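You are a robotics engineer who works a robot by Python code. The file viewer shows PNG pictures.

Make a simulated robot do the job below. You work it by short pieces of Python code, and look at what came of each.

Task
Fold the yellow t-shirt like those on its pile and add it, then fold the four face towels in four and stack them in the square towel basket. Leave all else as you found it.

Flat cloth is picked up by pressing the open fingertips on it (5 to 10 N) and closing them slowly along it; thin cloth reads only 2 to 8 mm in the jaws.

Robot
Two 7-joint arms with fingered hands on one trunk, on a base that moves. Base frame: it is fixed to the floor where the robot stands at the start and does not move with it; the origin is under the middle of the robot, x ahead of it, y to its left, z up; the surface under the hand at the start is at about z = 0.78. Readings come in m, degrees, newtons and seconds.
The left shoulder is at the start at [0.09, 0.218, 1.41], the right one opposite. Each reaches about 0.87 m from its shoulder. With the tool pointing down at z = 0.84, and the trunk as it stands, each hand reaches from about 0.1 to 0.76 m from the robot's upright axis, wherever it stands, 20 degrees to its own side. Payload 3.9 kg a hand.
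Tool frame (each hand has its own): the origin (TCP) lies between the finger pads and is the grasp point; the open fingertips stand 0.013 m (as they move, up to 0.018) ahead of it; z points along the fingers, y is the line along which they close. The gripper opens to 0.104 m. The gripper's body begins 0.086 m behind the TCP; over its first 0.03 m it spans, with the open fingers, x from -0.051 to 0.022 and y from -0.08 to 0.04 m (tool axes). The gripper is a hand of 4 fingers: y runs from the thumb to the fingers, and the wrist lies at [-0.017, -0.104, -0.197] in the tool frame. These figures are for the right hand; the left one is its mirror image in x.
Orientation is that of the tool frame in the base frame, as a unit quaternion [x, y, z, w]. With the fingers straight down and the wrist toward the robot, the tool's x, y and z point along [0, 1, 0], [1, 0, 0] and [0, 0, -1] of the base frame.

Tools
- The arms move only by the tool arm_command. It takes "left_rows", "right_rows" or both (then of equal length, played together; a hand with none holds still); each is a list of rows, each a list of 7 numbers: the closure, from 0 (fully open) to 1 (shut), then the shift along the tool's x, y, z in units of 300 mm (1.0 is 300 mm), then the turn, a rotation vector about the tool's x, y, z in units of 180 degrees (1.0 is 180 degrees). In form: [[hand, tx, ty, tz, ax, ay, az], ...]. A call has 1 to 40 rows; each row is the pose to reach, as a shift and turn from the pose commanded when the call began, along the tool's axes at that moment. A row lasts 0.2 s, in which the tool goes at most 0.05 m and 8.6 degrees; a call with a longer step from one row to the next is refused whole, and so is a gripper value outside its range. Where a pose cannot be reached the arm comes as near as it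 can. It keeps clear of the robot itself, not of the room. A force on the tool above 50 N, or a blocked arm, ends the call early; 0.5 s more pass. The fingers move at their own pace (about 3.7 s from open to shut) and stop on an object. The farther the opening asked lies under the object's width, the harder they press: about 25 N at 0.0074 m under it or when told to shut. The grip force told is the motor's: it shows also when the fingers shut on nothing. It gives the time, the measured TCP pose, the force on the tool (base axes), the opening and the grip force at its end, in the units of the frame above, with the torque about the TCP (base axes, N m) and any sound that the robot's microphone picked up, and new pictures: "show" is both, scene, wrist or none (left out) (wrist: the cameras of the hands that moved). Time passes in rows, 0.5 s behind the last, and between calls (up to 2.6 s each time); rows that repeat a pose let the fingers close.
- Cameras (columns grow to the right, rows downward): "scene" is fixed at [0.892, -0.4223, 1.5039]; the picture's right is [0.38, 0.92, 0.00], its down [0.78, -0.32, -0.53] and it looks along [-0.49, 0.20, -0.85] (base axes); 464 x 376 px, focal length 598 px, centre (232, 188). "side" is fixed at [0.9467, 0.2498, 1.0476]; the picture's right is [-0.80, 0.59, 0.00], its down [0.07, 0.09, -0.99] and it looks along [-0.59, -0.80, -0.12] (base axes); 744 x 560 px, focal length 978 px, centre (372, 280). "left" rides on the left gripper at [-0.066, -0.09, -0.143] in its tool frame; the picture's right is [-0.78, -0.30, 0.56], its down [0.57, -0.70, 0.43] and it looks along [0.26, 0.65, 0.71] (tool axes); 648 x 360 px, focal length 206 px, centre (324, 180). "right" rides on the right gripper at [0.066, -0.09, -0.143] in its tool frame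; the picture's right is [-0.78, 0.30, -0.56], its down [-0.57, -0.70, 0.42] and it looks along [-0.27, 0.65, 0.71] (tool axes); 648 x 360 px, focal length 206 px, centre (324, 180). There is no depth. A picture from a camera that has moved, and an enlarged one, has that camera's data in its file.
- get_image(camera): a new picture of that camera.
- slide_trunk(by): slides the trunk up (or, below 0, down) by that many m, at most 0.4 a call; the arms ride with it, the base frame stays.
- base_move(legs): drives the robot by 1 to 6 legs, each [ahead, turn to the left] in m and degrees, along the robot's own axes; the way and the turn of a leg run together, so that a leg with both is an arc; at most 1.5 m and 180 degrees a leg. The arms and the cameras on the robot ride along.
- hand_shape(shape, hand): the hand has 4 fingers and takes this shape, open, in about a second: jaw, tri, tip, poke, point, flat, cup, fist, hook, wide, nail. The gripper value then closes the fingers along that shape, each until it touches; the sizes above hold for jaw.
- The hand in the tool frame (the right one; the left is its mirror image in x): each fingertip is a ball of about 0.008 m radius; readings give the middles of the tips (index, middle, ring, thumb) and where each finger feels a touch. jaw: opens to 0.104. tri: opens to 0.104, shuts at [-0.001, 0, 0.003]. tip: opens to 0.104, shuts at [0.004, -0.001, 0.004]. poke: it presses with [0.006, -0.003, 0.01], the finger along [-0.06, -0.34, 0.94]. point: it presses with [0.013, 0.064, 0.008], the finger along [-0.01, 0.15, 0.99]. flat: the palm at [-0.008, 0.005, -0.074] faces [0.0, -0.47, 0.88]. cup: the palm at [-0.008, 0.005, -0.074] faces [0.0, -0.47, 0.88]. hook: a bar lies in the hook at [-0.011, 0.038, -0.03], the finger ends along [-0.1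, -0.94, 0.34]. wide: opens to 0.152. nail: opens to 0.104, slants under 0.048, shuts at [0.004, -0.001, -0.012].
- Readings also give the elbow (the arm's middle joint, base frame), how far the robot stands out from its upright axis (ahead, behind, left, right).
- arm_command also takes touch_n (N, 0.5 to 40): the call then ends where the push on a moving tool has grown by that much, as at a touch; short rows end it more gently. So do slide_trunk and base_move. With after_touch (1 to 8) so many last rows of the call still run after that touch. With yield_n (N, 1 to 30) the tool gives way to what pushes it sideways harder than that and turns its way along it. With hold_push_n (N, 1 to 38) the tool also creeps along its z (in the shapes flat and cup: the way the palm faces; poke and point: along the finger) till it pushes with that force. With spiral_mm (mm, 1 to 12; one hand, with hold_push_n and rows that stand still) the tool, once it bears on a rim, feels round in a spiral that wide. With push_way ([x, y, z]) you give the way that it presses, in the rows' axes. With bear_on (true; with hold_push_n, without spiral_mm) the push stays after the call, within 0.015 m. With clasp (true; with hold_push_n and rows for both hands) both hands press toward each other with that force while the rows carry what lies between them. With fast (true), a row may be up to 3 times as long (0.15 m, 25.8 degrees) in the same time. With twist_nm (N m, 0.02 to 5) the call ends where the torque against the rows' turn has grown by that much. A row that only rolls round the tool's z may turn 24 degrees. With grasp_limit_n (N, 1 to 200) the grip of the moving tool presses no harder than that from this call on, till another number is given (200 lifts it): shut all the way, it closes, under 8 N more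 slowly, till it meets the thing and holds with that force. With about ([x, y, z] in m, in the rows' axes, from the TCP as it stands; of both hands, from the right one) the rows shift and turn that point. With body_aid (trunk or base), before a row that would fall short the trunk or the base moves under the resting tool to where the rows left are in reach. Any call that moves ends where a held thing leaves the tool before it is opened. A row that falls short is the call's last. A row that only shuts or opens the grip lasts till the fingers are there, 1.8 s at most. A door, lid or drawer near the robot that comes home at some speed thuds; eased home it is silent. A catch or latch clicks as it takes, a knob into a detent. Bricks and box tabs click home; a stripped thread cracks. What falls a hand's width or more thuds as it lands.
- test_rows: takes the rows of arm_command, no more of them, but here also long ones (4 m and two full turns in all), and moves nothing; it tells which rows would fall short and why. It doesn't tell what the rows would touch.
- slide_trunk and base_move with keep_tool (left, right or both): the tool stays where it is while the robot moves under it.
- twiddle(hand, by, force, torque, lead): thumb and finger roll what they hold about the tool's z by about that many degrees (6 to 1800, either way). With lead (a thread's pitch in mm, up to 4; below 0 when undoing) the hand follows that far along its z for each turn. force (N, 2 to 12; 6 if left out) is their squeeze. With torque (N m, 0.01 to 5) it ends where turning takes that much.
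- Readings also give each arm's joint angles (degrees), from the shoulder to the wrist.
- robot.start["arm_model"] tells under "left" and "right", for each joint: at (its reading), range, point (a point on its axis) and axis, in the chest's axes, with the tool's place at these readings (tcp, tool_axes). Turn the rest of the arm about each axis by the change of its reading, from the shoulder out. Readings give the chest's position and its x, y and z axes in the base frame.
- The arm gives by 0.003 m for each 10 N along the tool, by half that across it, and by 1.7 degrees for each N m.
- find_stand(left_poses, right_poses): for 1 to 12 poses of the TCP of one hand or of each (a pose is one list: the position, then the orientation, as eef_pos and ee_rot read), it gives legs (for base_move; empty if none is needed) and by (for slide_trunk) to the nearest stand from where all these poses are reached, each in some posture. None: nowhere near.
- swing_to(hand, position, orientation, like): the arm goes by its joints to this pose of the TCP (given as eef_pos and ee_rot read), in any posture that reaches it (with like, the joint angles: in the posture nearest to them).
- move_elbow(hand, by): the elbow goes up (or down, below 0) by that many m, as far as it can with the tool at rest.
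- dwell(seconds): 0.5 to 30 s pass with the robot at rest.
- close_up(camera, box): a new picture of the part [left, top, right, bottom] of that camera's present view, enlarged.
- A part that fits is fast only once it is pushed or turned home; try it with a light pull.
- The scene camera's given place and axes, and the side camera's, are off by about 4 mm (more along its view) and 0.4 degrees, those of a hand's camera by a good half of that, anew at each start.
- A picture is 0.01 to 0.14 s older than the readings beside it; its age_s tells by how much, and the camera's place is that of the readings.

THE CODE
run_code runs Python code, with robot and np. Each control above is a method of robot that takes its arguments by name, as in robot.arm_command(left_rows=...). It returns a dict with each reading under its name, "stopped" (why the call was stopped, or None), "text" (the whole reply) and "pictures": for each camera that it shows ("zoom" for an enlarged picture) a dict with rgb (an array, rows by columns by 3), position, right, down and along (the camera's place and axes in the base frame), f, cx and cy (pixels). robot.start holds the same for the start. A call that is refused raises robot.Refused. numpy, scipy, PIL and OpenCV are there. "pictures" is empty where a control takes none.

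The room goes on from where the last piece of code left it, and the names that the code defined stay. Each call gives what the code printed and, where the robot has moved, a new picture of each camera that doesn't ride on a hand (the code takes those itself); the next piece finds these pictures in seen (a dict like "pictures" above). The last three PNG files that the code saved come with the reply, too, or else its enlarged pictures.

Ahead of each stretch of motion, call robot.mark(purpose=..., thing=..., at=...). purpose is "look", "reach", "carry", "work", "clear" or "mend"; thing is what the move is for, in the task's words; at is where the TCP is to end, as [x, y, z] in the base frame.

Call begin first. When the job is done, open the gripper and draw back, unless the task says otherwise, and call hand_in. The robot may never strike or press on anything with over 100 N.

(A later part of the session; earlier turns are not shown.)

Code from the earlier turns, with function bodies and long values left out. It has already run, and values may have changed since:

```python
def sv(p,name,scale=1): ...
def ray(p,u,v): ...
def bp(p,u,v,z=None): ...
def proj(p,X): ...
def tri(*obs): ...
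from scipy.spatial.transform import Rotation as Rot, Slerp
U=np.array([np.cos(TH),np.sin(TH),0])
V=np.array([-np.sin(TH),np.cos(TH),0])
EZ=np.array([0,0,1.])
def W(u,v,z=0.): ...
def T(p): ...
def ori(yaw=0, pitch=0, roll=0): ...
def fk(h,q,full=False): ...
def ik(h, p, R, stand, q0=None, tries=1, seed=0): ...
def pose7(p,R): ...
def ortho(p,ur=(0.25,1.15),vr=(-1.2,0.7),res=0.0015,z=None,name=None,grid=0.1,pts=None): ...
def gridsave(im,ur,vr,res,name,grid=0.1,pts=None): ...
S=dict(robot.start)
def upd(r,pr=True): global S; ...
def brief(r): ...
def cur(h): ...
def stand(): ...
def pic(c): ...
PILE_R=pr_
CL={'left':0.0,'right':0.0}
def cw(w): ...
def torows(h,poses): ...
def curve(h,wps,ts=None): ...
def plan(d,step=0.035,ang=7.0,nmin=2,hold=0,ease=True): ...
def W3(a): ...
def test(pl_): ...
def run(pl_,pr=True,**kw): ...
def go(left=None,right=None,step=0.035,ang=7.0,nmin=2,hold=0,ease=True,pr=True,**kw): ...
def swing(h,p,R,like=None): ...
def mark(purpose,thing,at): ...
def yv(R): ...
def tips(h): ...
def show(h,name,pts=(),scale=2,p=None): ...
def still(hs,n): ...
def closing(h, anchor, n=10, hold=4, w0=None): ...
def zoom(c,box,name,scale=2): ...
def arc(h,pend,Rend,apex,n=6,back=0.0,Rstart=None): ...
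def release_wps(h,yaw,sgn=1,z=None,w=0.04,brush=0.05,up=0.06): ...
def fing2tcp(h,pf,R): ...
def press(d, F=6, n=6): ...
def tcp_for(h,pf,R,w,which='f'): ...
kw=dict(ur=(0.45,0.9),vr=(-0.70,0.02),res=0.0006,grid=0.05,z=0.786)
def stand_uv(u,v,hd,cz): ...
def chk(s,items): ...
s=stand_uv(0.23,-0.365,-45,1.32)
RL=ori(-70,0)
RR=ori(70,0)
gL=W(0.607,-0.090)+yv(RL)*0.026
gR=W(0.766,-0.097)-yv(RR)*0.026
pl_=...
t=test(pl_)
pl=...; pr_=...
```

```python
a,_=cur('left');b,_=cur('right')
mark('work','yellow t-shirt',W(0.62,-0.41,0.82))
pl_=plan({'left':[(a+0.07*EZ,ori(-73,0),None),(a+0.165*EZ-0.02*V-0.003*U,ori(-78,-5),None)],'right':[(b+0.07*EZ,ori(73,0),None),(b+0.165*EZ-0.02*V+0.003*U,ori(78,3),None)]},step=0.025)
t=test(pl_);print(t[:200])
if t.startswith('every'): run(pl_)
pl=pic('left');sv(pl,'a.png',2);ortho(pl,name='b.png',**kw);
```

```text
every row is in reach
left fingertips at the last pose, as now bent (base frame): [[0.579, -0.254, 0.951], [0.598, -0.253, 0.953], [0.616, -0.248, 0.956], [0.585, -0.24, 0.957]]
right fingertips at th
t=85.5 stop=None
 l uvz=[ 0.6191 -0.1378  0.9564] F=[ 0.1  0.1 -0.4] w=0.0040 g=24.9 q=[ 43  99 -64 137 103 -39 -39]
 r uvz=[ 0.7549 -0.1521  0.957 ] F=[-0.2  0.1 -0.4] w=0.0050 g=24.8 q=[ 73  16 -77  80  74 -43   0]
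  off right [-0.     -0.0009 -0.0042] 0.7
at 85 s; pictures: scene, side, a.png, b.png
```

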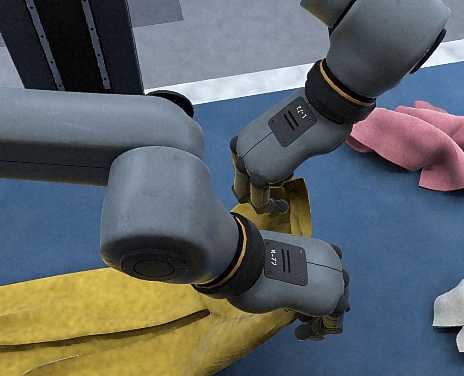

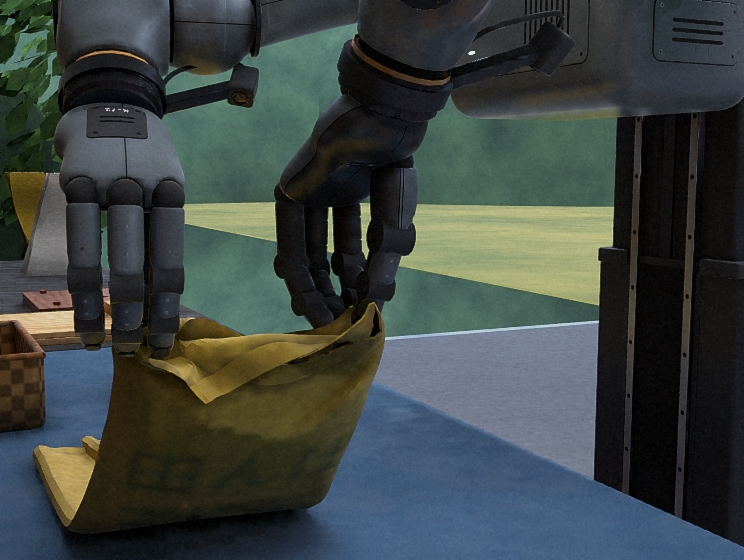

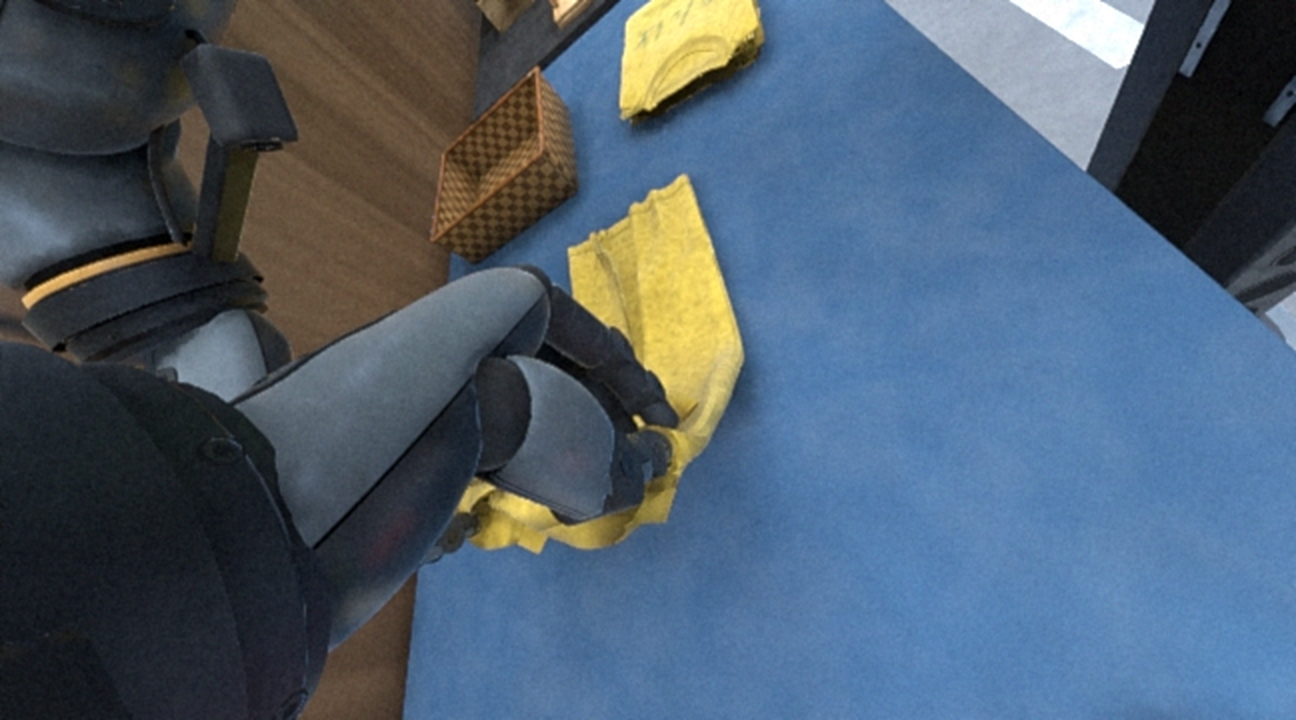

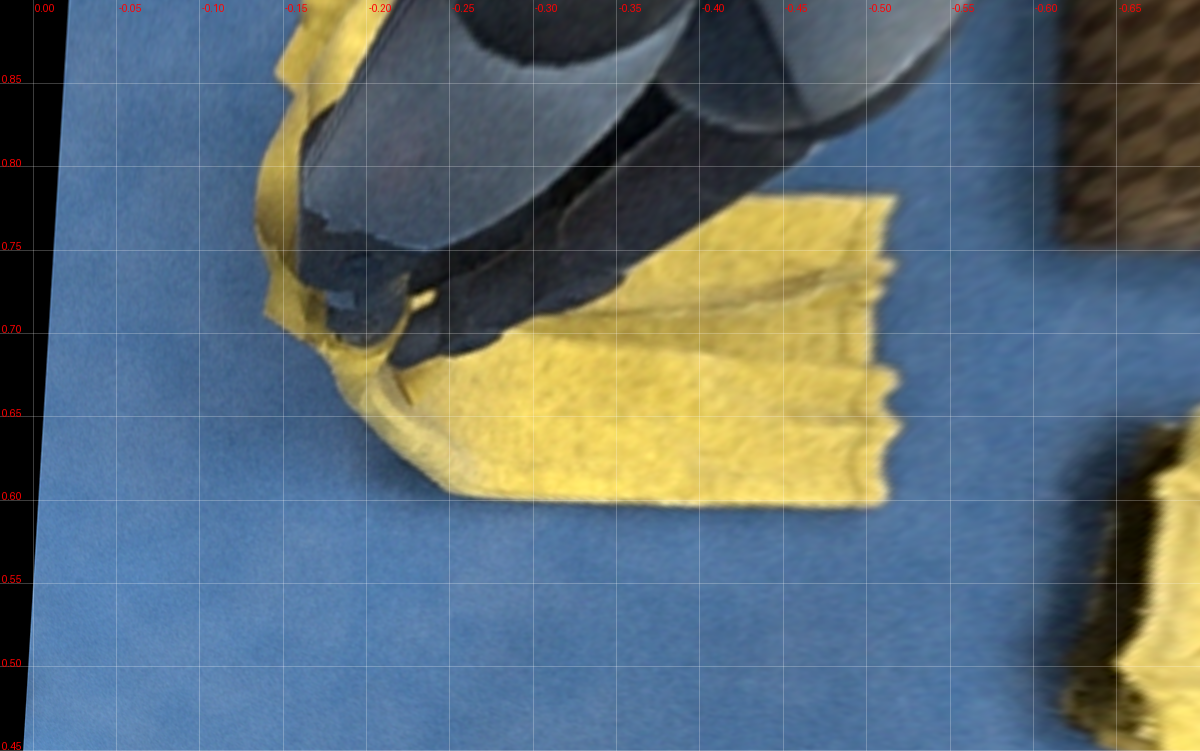

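```python
wl=[(W(0.619,-0.255,0.957),ori(-82,-10),None),(W(0.620,-0.36,0.918),ori(-86,-16),None),(W(0.621,-0.42,0.858),ori(-89,-22),None),(W(0.622,-0.437,0.818),ori(-90,-25),None)]
wr=[(W(0.756,-0.258,0.958),ori(82,5),None),(W(0.757,-0.36,0.919),ori(86,8),None),(W(0.758,-0.418,0.86),ori(89,11),None),(W(0.758,-0.434,0.82),ori(90,12),None)]
pl_=plan({'left':wl,'right':wr},step=0.025);t=test(pl_);print(t[:300])
if t.startswith('every'): run(pl_)
pl=pic('left');pr_=pic('right');sv(pl,'a.png',2);sv(pr_,'b.png',2)
```

```text
every row is in reach
left fingertips at the last pose, as now bent (base frame): [[0.528, -0.545, 0.81], [0.547, -0.548, 0.811], [0.566, -0.548, 0.817], [0.538, -0.536, 0.819]]
right fingertips at the last pose, as now bent (base frame): [[0.665, -0.545, 0.818], [0.683, -0.55, 0.818], [0.701, -0.55
t=89.4 stop=None
 l uvz=[ 0.6226 -0.4376  0.818 ] F=[0.  0.  0.2] w=0.0040 g=24.4 q=[ 59  25 -88 100  58 -64   2]
 r uvz=[ 0.7574 -0.4337  0.8197] F=[0.  0.4 0.5] w=0.0050 g=25.5 q=[ 45  44 -63  82 111 -48 -71]
at 89 s; pictures: scene, side, a.png, b.png
```

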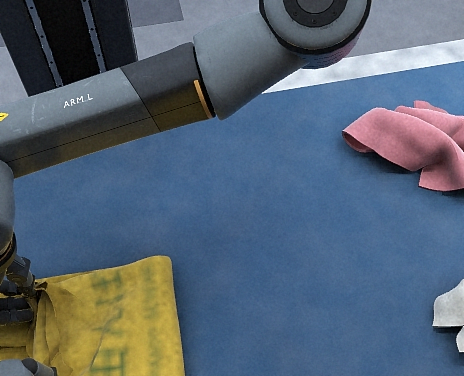

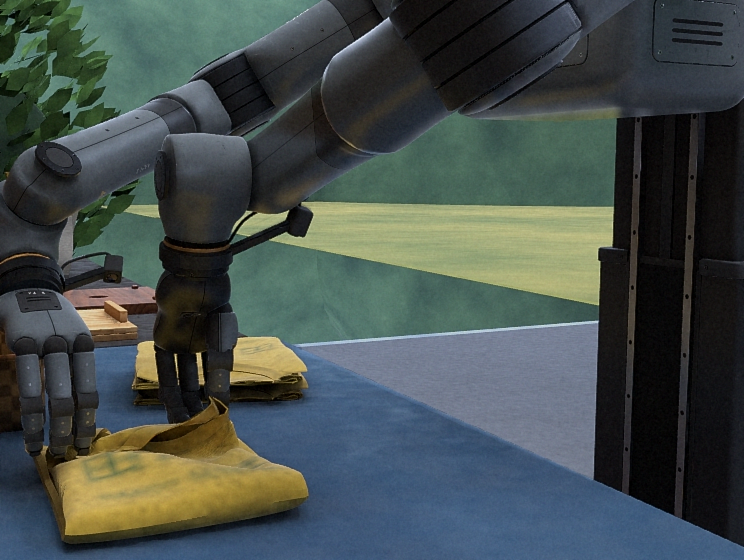

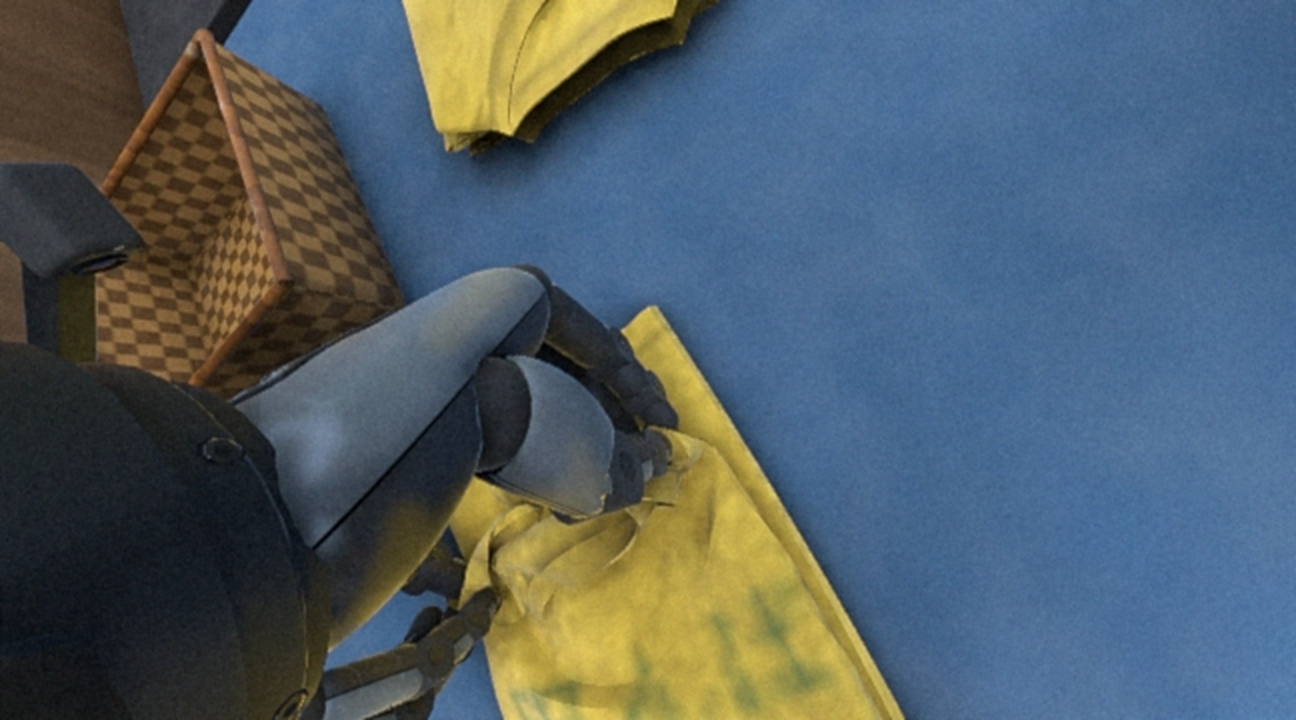

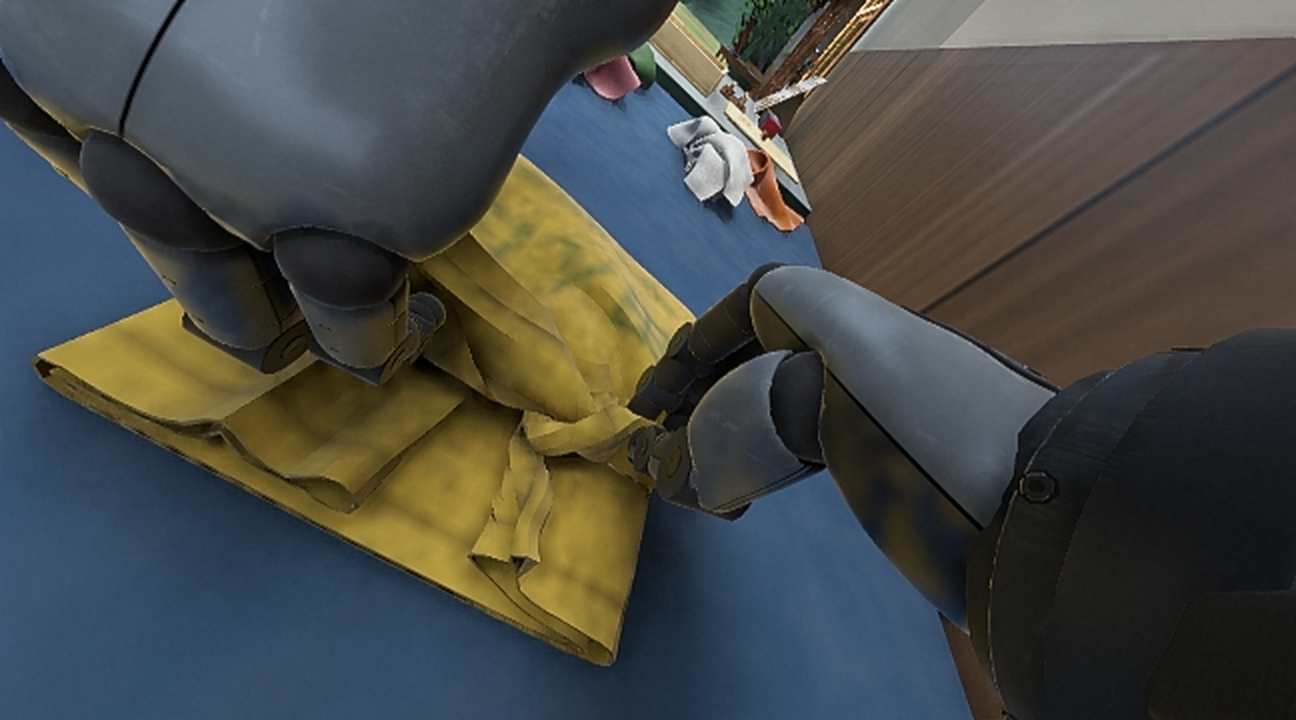

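```python
sc=seen['scene']
for uv in [(170,257),(183,375),(35,280)]: print(uv,np.round(T(bp(sc,*uv,0.79)),3))
print('hem',np.round(T(bp(pl,655/2,306/2,0.783)),3),np.round(T(bp(pr_,35/2,365/2,0.783)),3),np.round(T(bp(pr_,612/2,663/2,0.783)),3))
zoom('side',[20,370,320,560],'a.png',1.6);zoom('left',[200,200,400,360],'b.png',1.5);
```

```text
(170, 257) [ 0.598 -0.266  0.79 ]
(183, 375) [ 0.753 -0.276  0.79 ]
(35, 280) [ 0.593 -0.441  0.79 ]
hem [ 0.596 -0.501  0.783] [ 0.596 -0.495  0.783] [ 0.786 -0.501  0.783]
at 89 s; pictures: a.png, b.png
```

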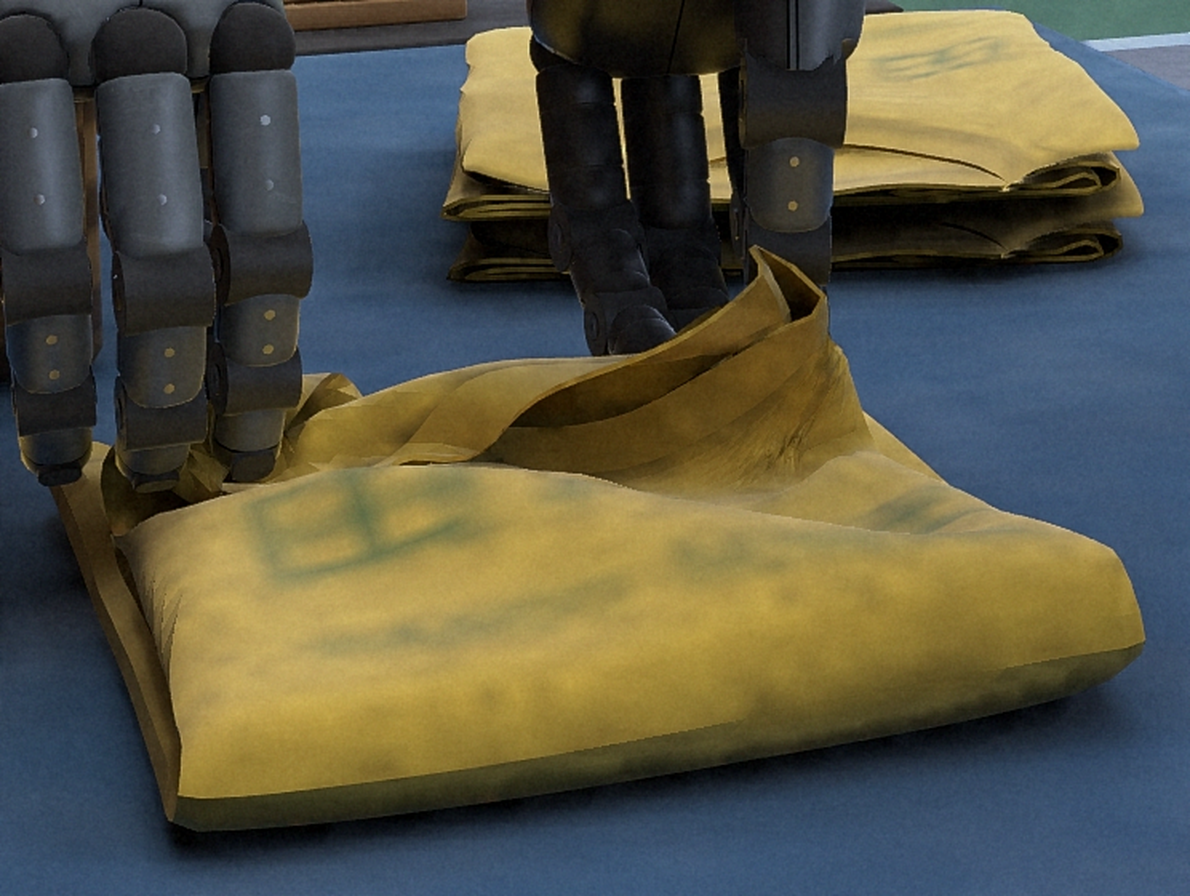

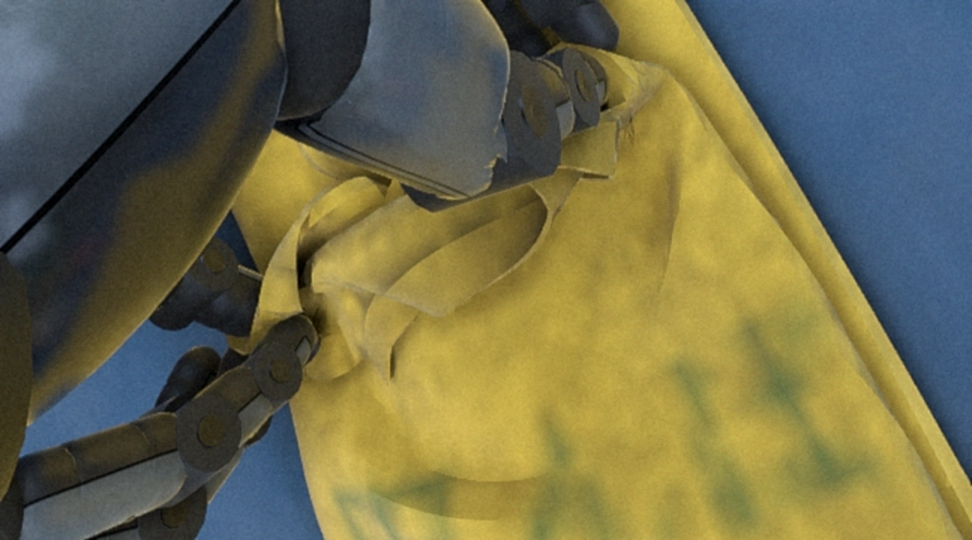

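```python
w=0.03
Rl=ori(-95,8);Rr=ori(90,-10)
wl=[(tcp_for('left',W(0.620,-0.432,0.815),ori(-92,-5),w,'t'),ori(-92,-5),cw(w)),(tcp_for('left',W(0.617,-0.458,0.805),Rl,w,'t'),Rl,None),(tcp_for('left',W(0.612,-0.505,0.803),Rl,w,'t'),Rl,None),(W(0.59,-0.53,0.89),ori(-90,0),None)]
wr=[(tcp_for('right',W(0.757,-0.428,0.816),ori(90,2),w),ori(90,2),cw(w)),(tcp_for('right',W(0.756,-0.452,0.807),Rr,w),Rr,None),(tcp_for('right',W(0.756,-0.497,0.805),Rr,w),Rr,None),(W(0.77,-0.49,0.90),ori(90,0),None)]
mark('clear','yellow t-shirt',wl[-1][0])
go(left=wl[:1],right=wr[:1],nmin=6,ease=False,pr=False)
go(left=wl[1:],right=wr[1:],step=0.016,ang=5)
pl=pic('left');pr_=pic('right');sv(pl,'a.png',2);sv(pr_,'b.png',2);zoom('side',[20,370,320,560],'c.png',1.6);
```

```text
t=94.5 stop=None
 l uvz=[ 0.5893 -0.53    0.8895] F=[-0.2  0.   0.1] w=0.0295 g=0.1 q=[ 52  26 -80 110  51 -51   5]
 r uvz=[ 0.7699 -0.4892  0.9003] F=[0.2 0.1 0.3] w=0.0284 g=0.1 q=[ 56  56 -67  94 106 -53 -55]
at 94 s; pictures: scene, side, a.png, b.png, c.png
```

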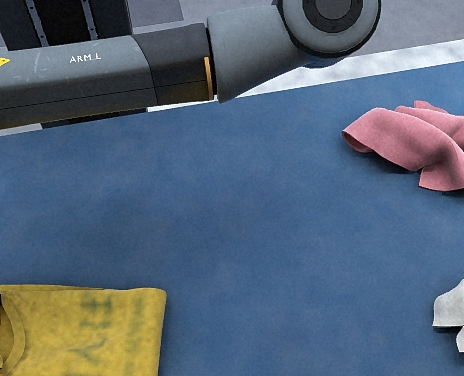

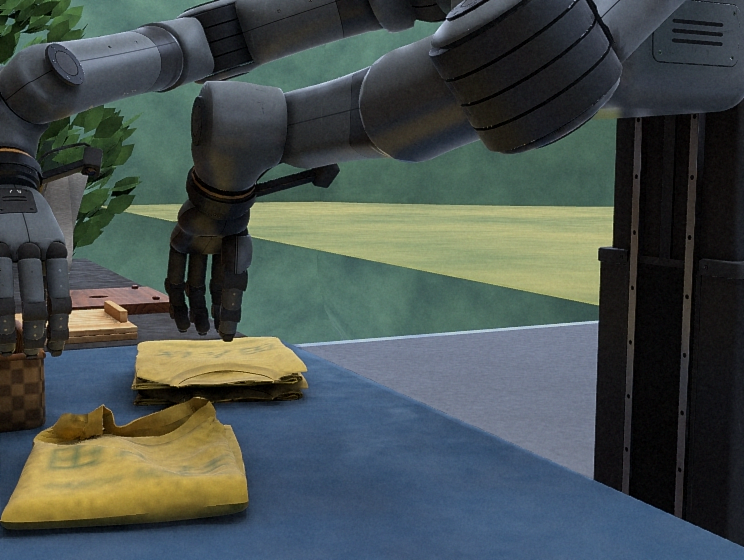

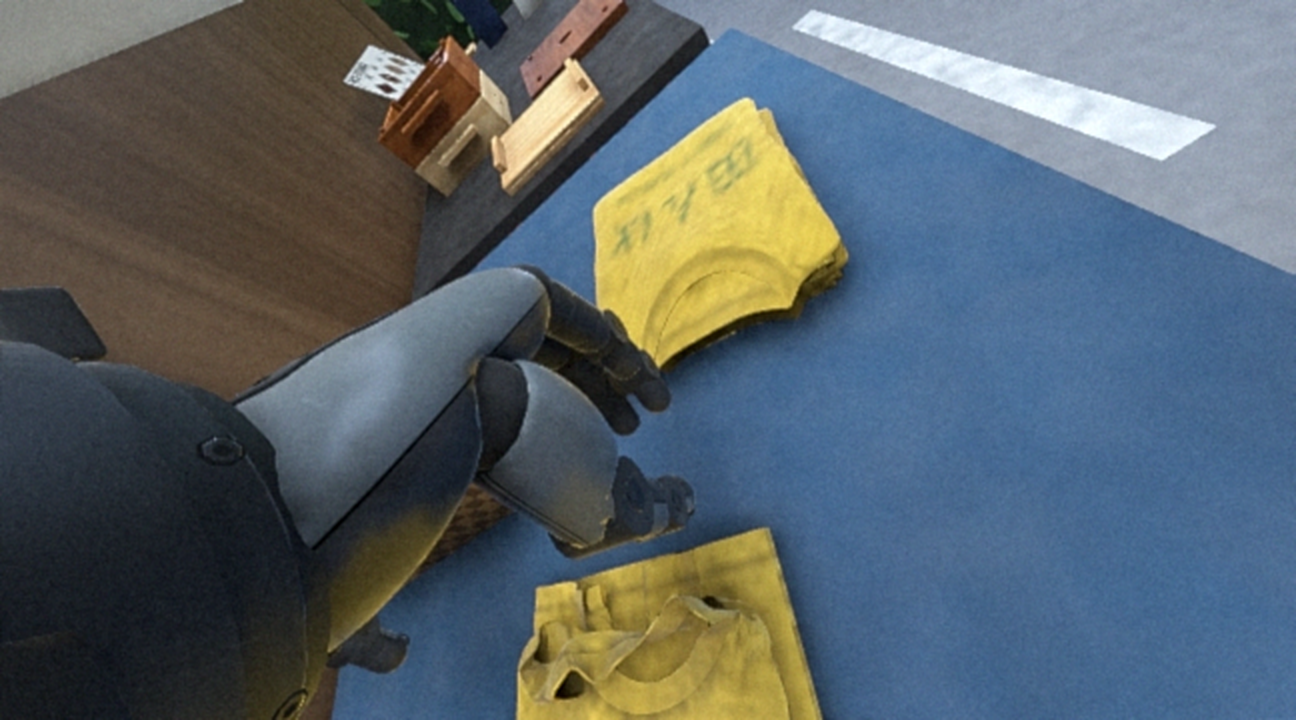

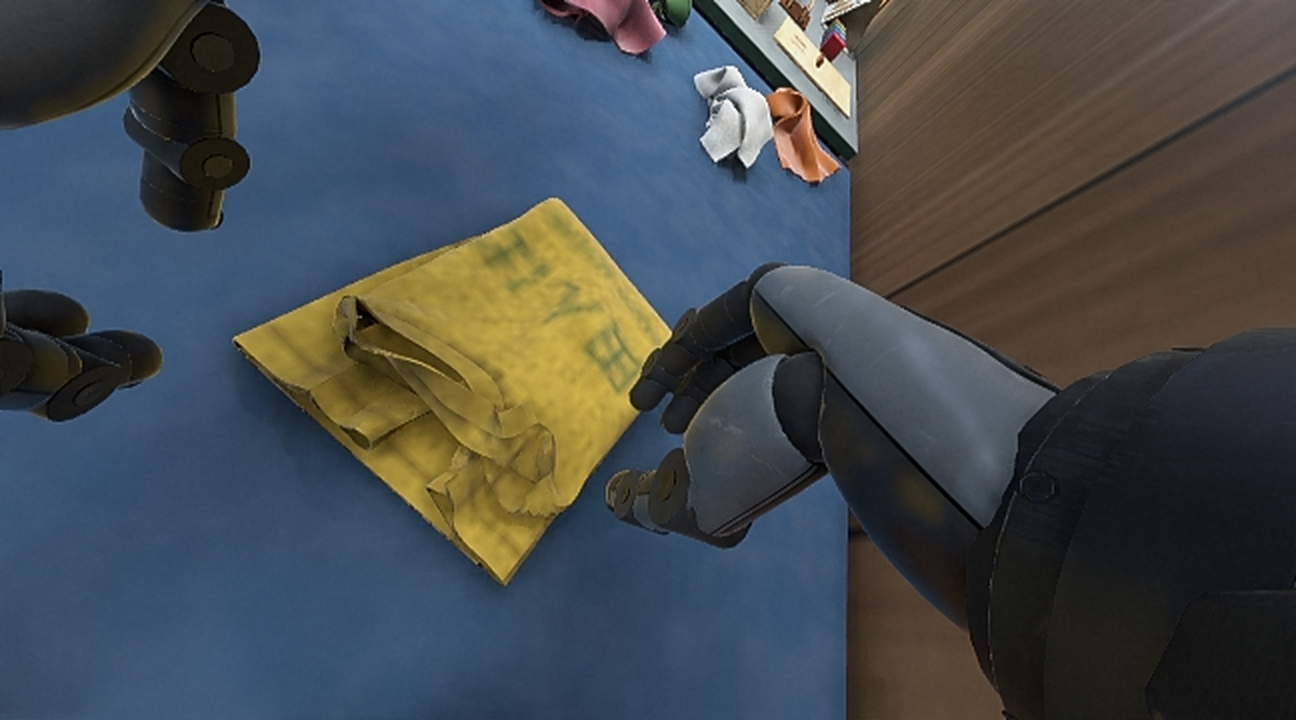

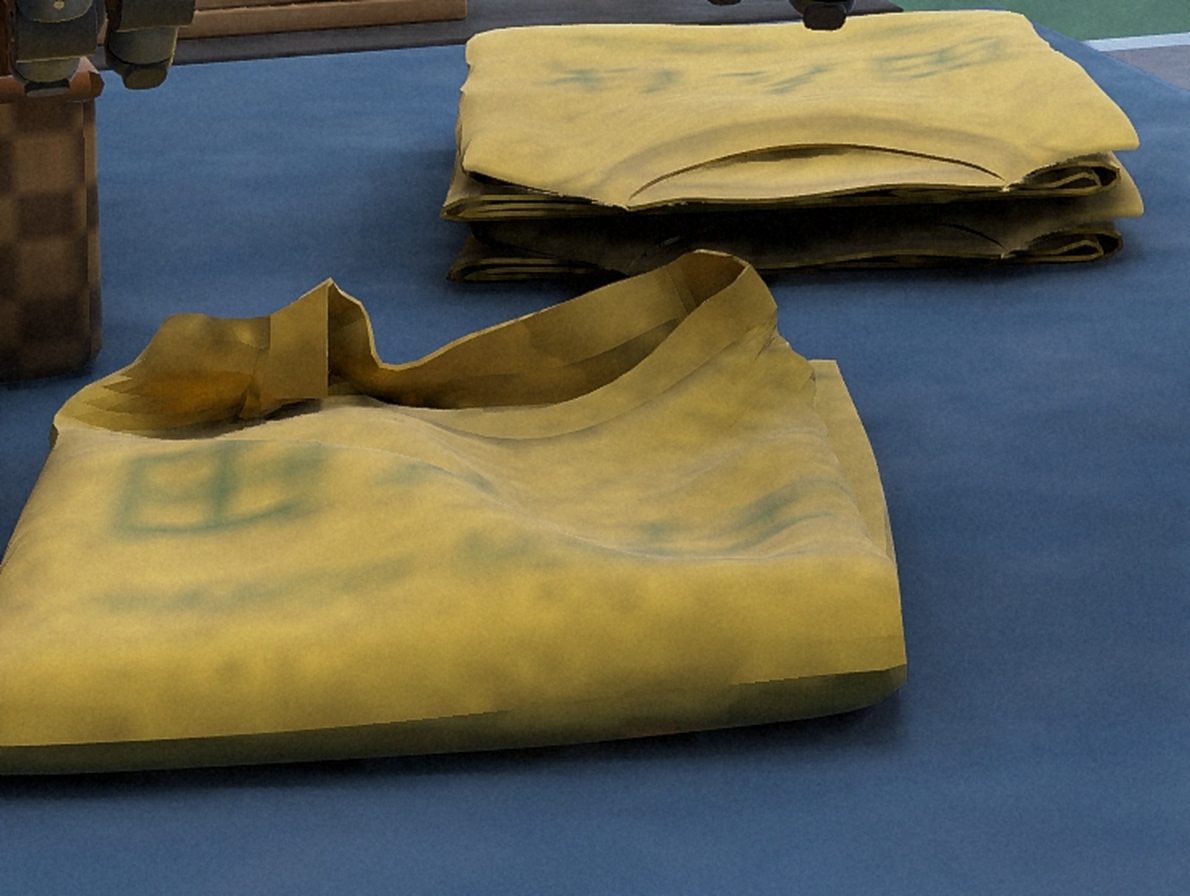

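```python
kw=dict(ur=(0.5,0.9),vr=(-0.68,-0.2),res=0.0005,grid=0.05,z=0.795)
ortho(pl,name='a.png',**kw);ortho(pr_,name='b.png',**kw);zoom('right',[105,110,330,300],'c.png',2);
```

```text
at 94 s; pictures: a.png, b.png, c.png
```

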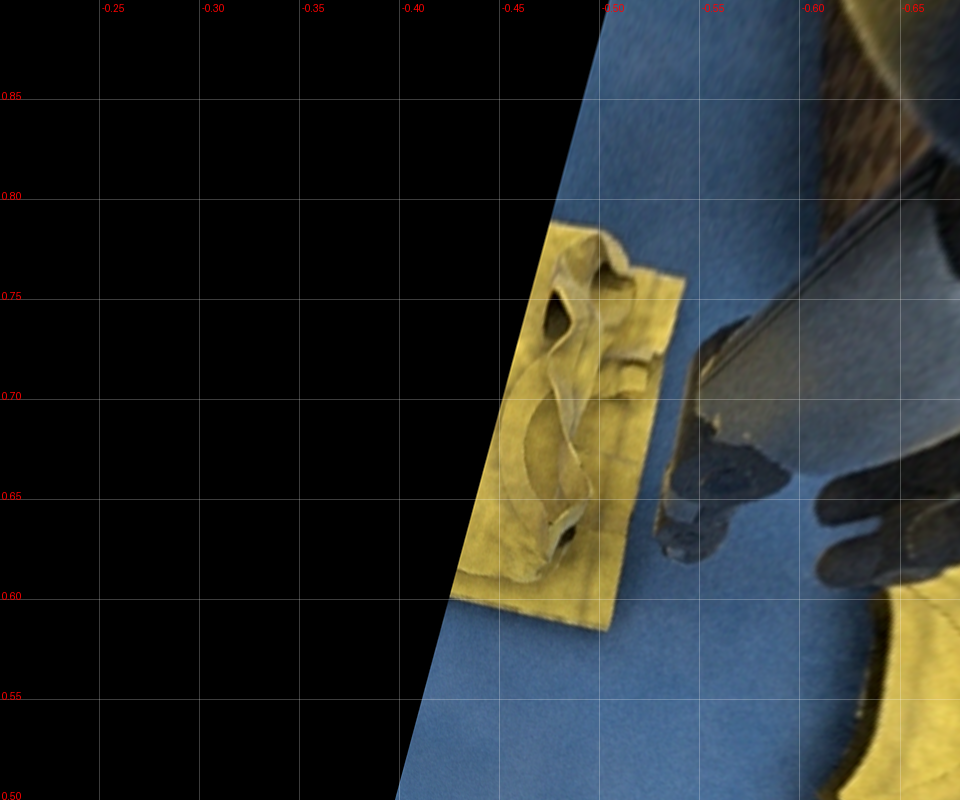

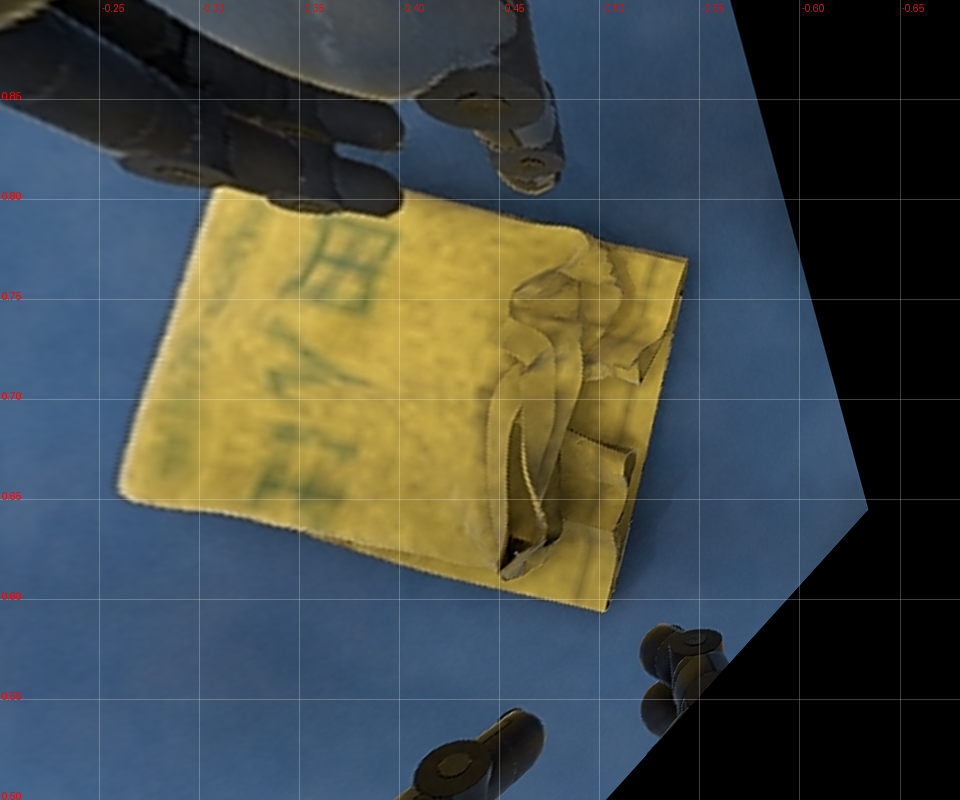

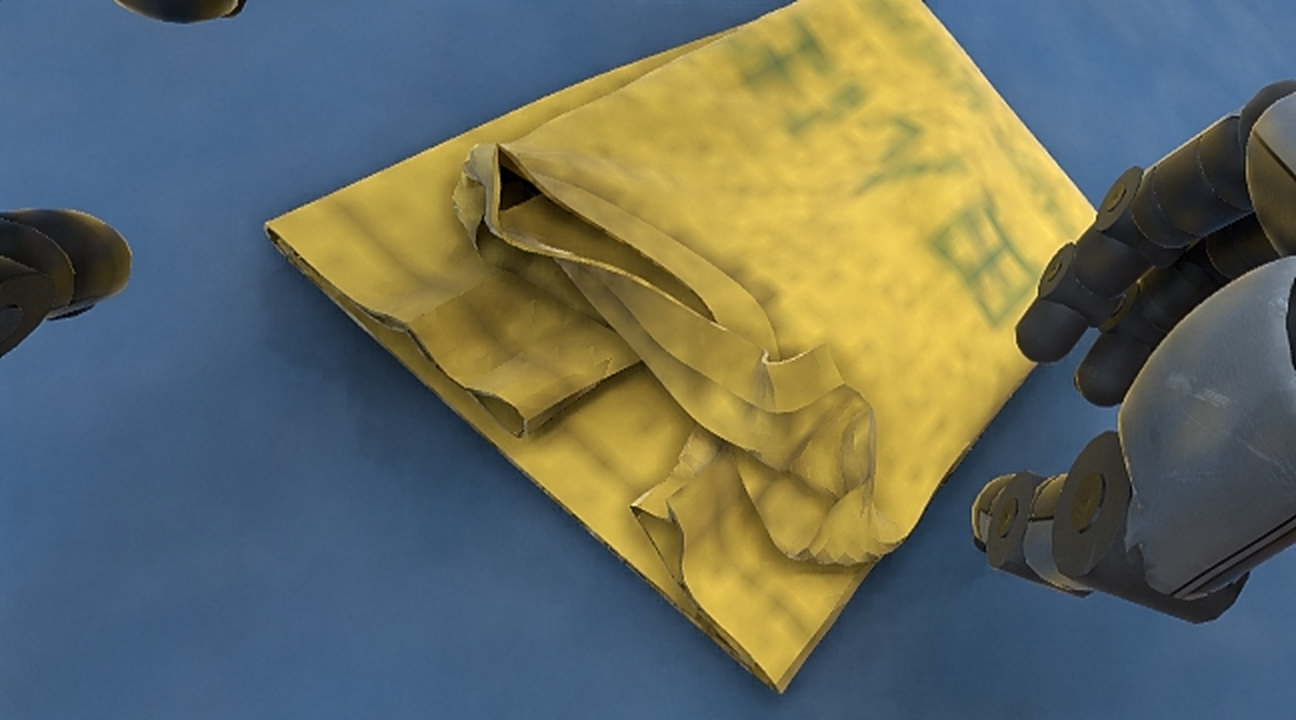

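```python
def spread(h,pth,yaw,w0=0.014,w1=0.104,dz=0.005,F=2.5,n=18,zapp=0.05,up=0.05):
    def pose(w,p):
        R=ori(yaw,np.degrees(np.arcsin(dz/(w+0.016))));return (tcp_for(h,p,R,w,'t'),R,cw(w))
    p,R,c=pose(w0,pth)
    go(**{h:[(p+zapp*EZ,R,c),(p+0.004*EZ,R,c)]},step=0.03,nmin=int(abs(c-CL[h])*19)+1,pr=False)
    run(still([h],5),hold_push_n=F,pr=False)
    if S[h+'_force'][2]<F*0.5: run(still([h],5),hold_push_n=F,pr=False)
    th=cur(h)[0]+R.apply([0,-w0/2-0.008,0.003]);print('thumb',np.round(T(th),4),S[h+'_force'])
    r=run({h:[pose(w0+(w1-w0)*i/n,th) for i in range(1,n+1)]},hold_push_n=F)
    return r
Hn=W(0.588,-0.508);dS=W(0.225,0.974);dL=W(0.974,-0.225)
pt=Hn+0.115*dS+0.038*dL+0.795*EZ
mark('mend','yellow t-shirt',pt)
go(right=[(W(0.76,-0.66,0.98),ori(55,0),cw(0.07))],left=[(W(0.61,-0.47,0.89),ori(-98,5),cw(0.014))],pr=False)
spread('left',pt,-103)
pl=pic('left');pr_=pic('right');sv(pl,'a.png',2);sv(pr_,'b.png',2)
```

```text
thumb [ 0.6513 -0.4049  0.7968] [-0.1, 0.2, 1.3]
t=103.2 stop=None
 l uvz=[ 0.6378 -0.4639  0.7983] F=[0.2 0.5 0.8] w=0.0936 g=0.1 q=[ 50  30 -81  95  79 -41 -38]
 r uvz=[ 0.7602 -0.6608  0.9787] F=[ 0.3 -0.2 -0.1] w=0.0716 g=0.1 q=[ 49  88 -62 110 109 -40 -33]
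  off left [ 0.     -0.0007 -0.004 ] 0.4
at 103 s; pictures: scene, side, a.png, b.png
```

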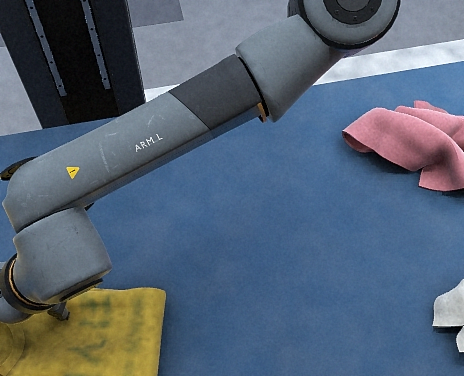

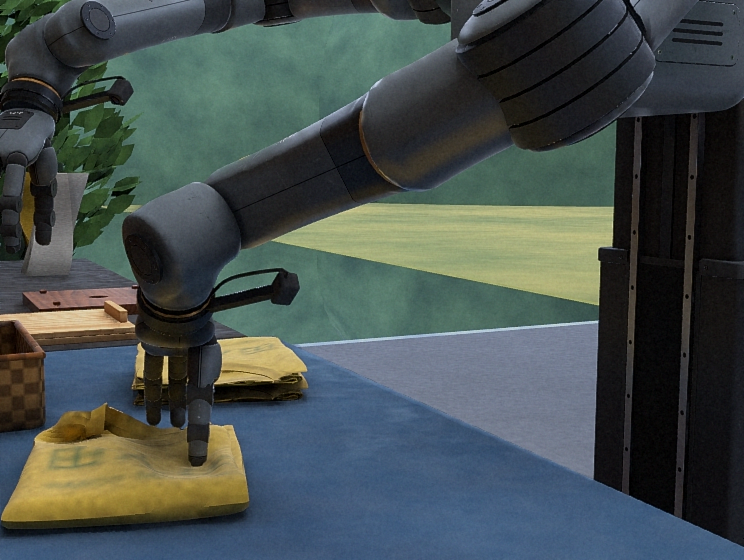

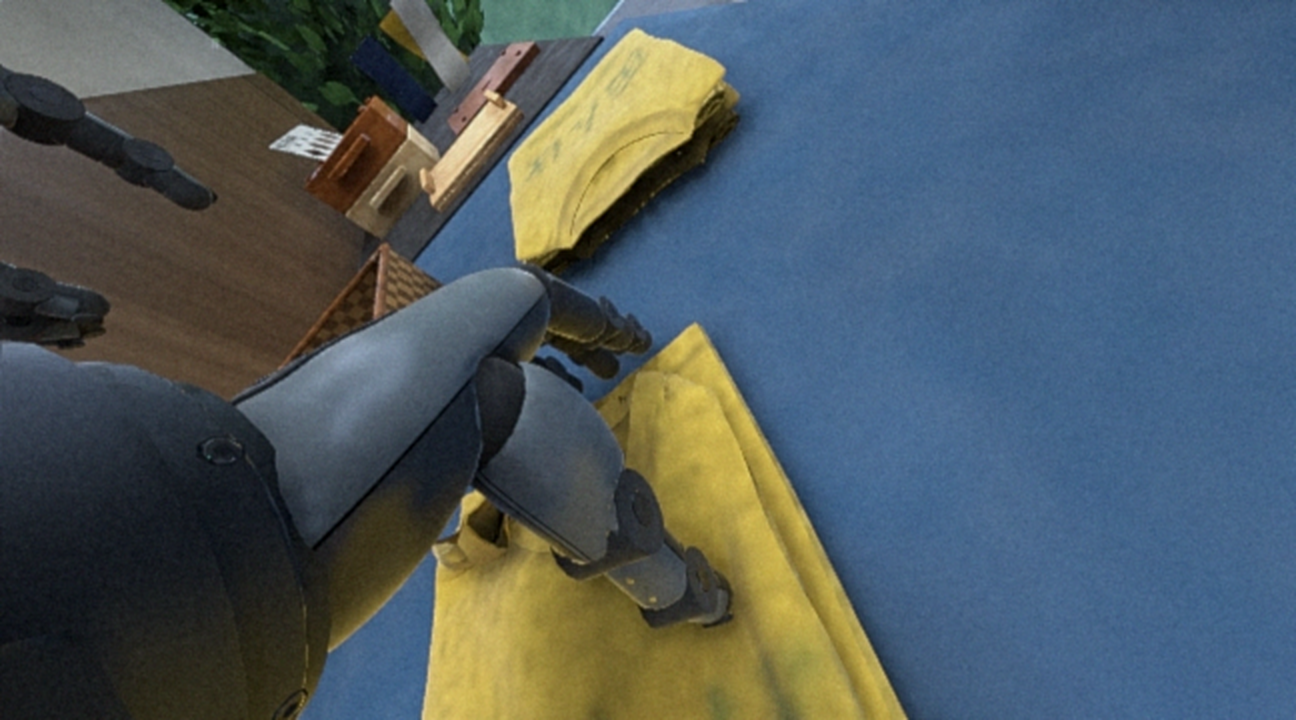

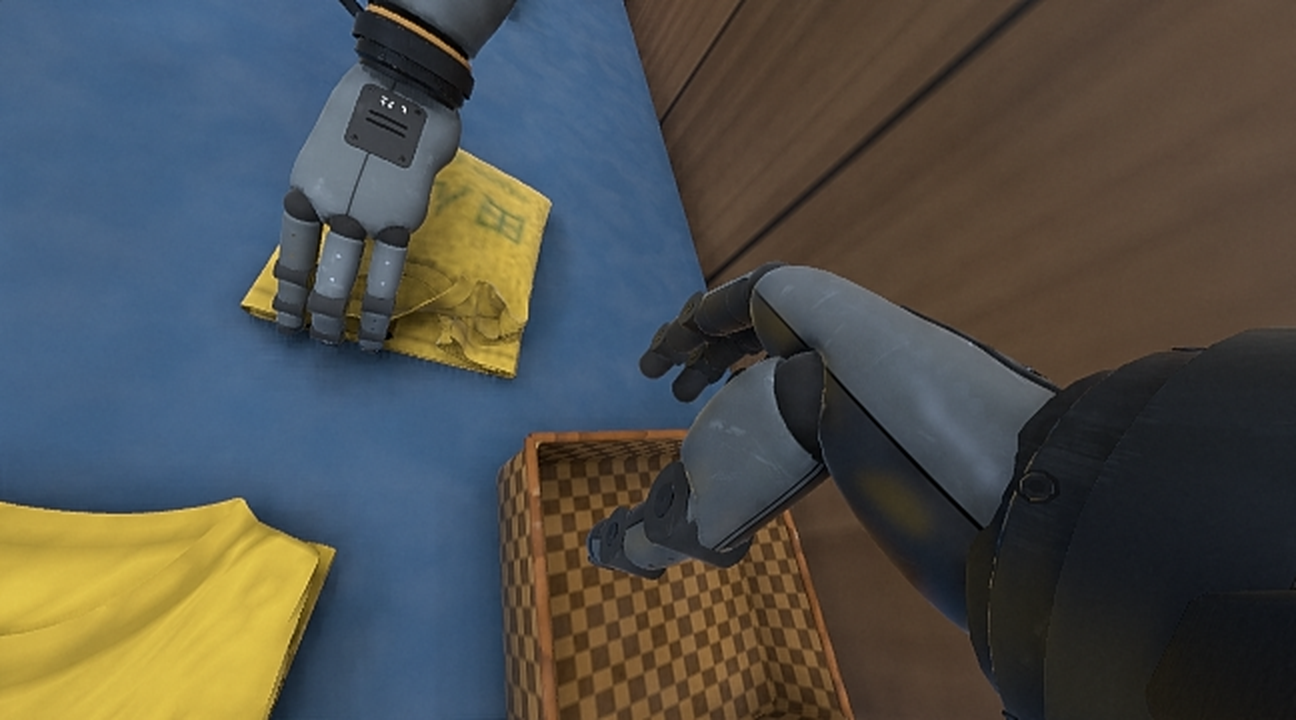

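```python
p,R=cur('left')
go(left=[(p+0.05*EZ,R,None)],pr=False)
pt=Hn+0.118*dS+0.138*dL+0.796*EZ
mark('mend','yellow t-shirt',pt)
spread('left',pt,-100,dz=0.003,zapp=0.055)
p,R=cur('left');go(left=[(p+0.08*EZ,R,None)],pr=False)
pl=pic('left');pr_=pic('right');sv(pl,'a.png',2);zoom('right',[100,60,300,200],'b.png',2);zoom('side',[0,370,300,560],'c.png',1.6);
```

```text
thumb [ 0.7489 -0.4241  0.8006] [-0.2, 0.7, 2.6]
t=115.6 stop=None
 l uvz=[ 0.7388 -0.4832  0.8025] F=[-0.1  0.5  0.6] w=0.0940 g=0.1 q=[ 56  17 -73  67  91 -49 -53]
 r uvz=[ 0.7602 -0.6609  0.9786] F=[ 0.1 -0.1  0.1] w=0.0716 g=0.1 q=[ 49  88 -62 110 109 -40 -33]
at 117 s; pictures: scene, side, a.png, b.png, c.png
```

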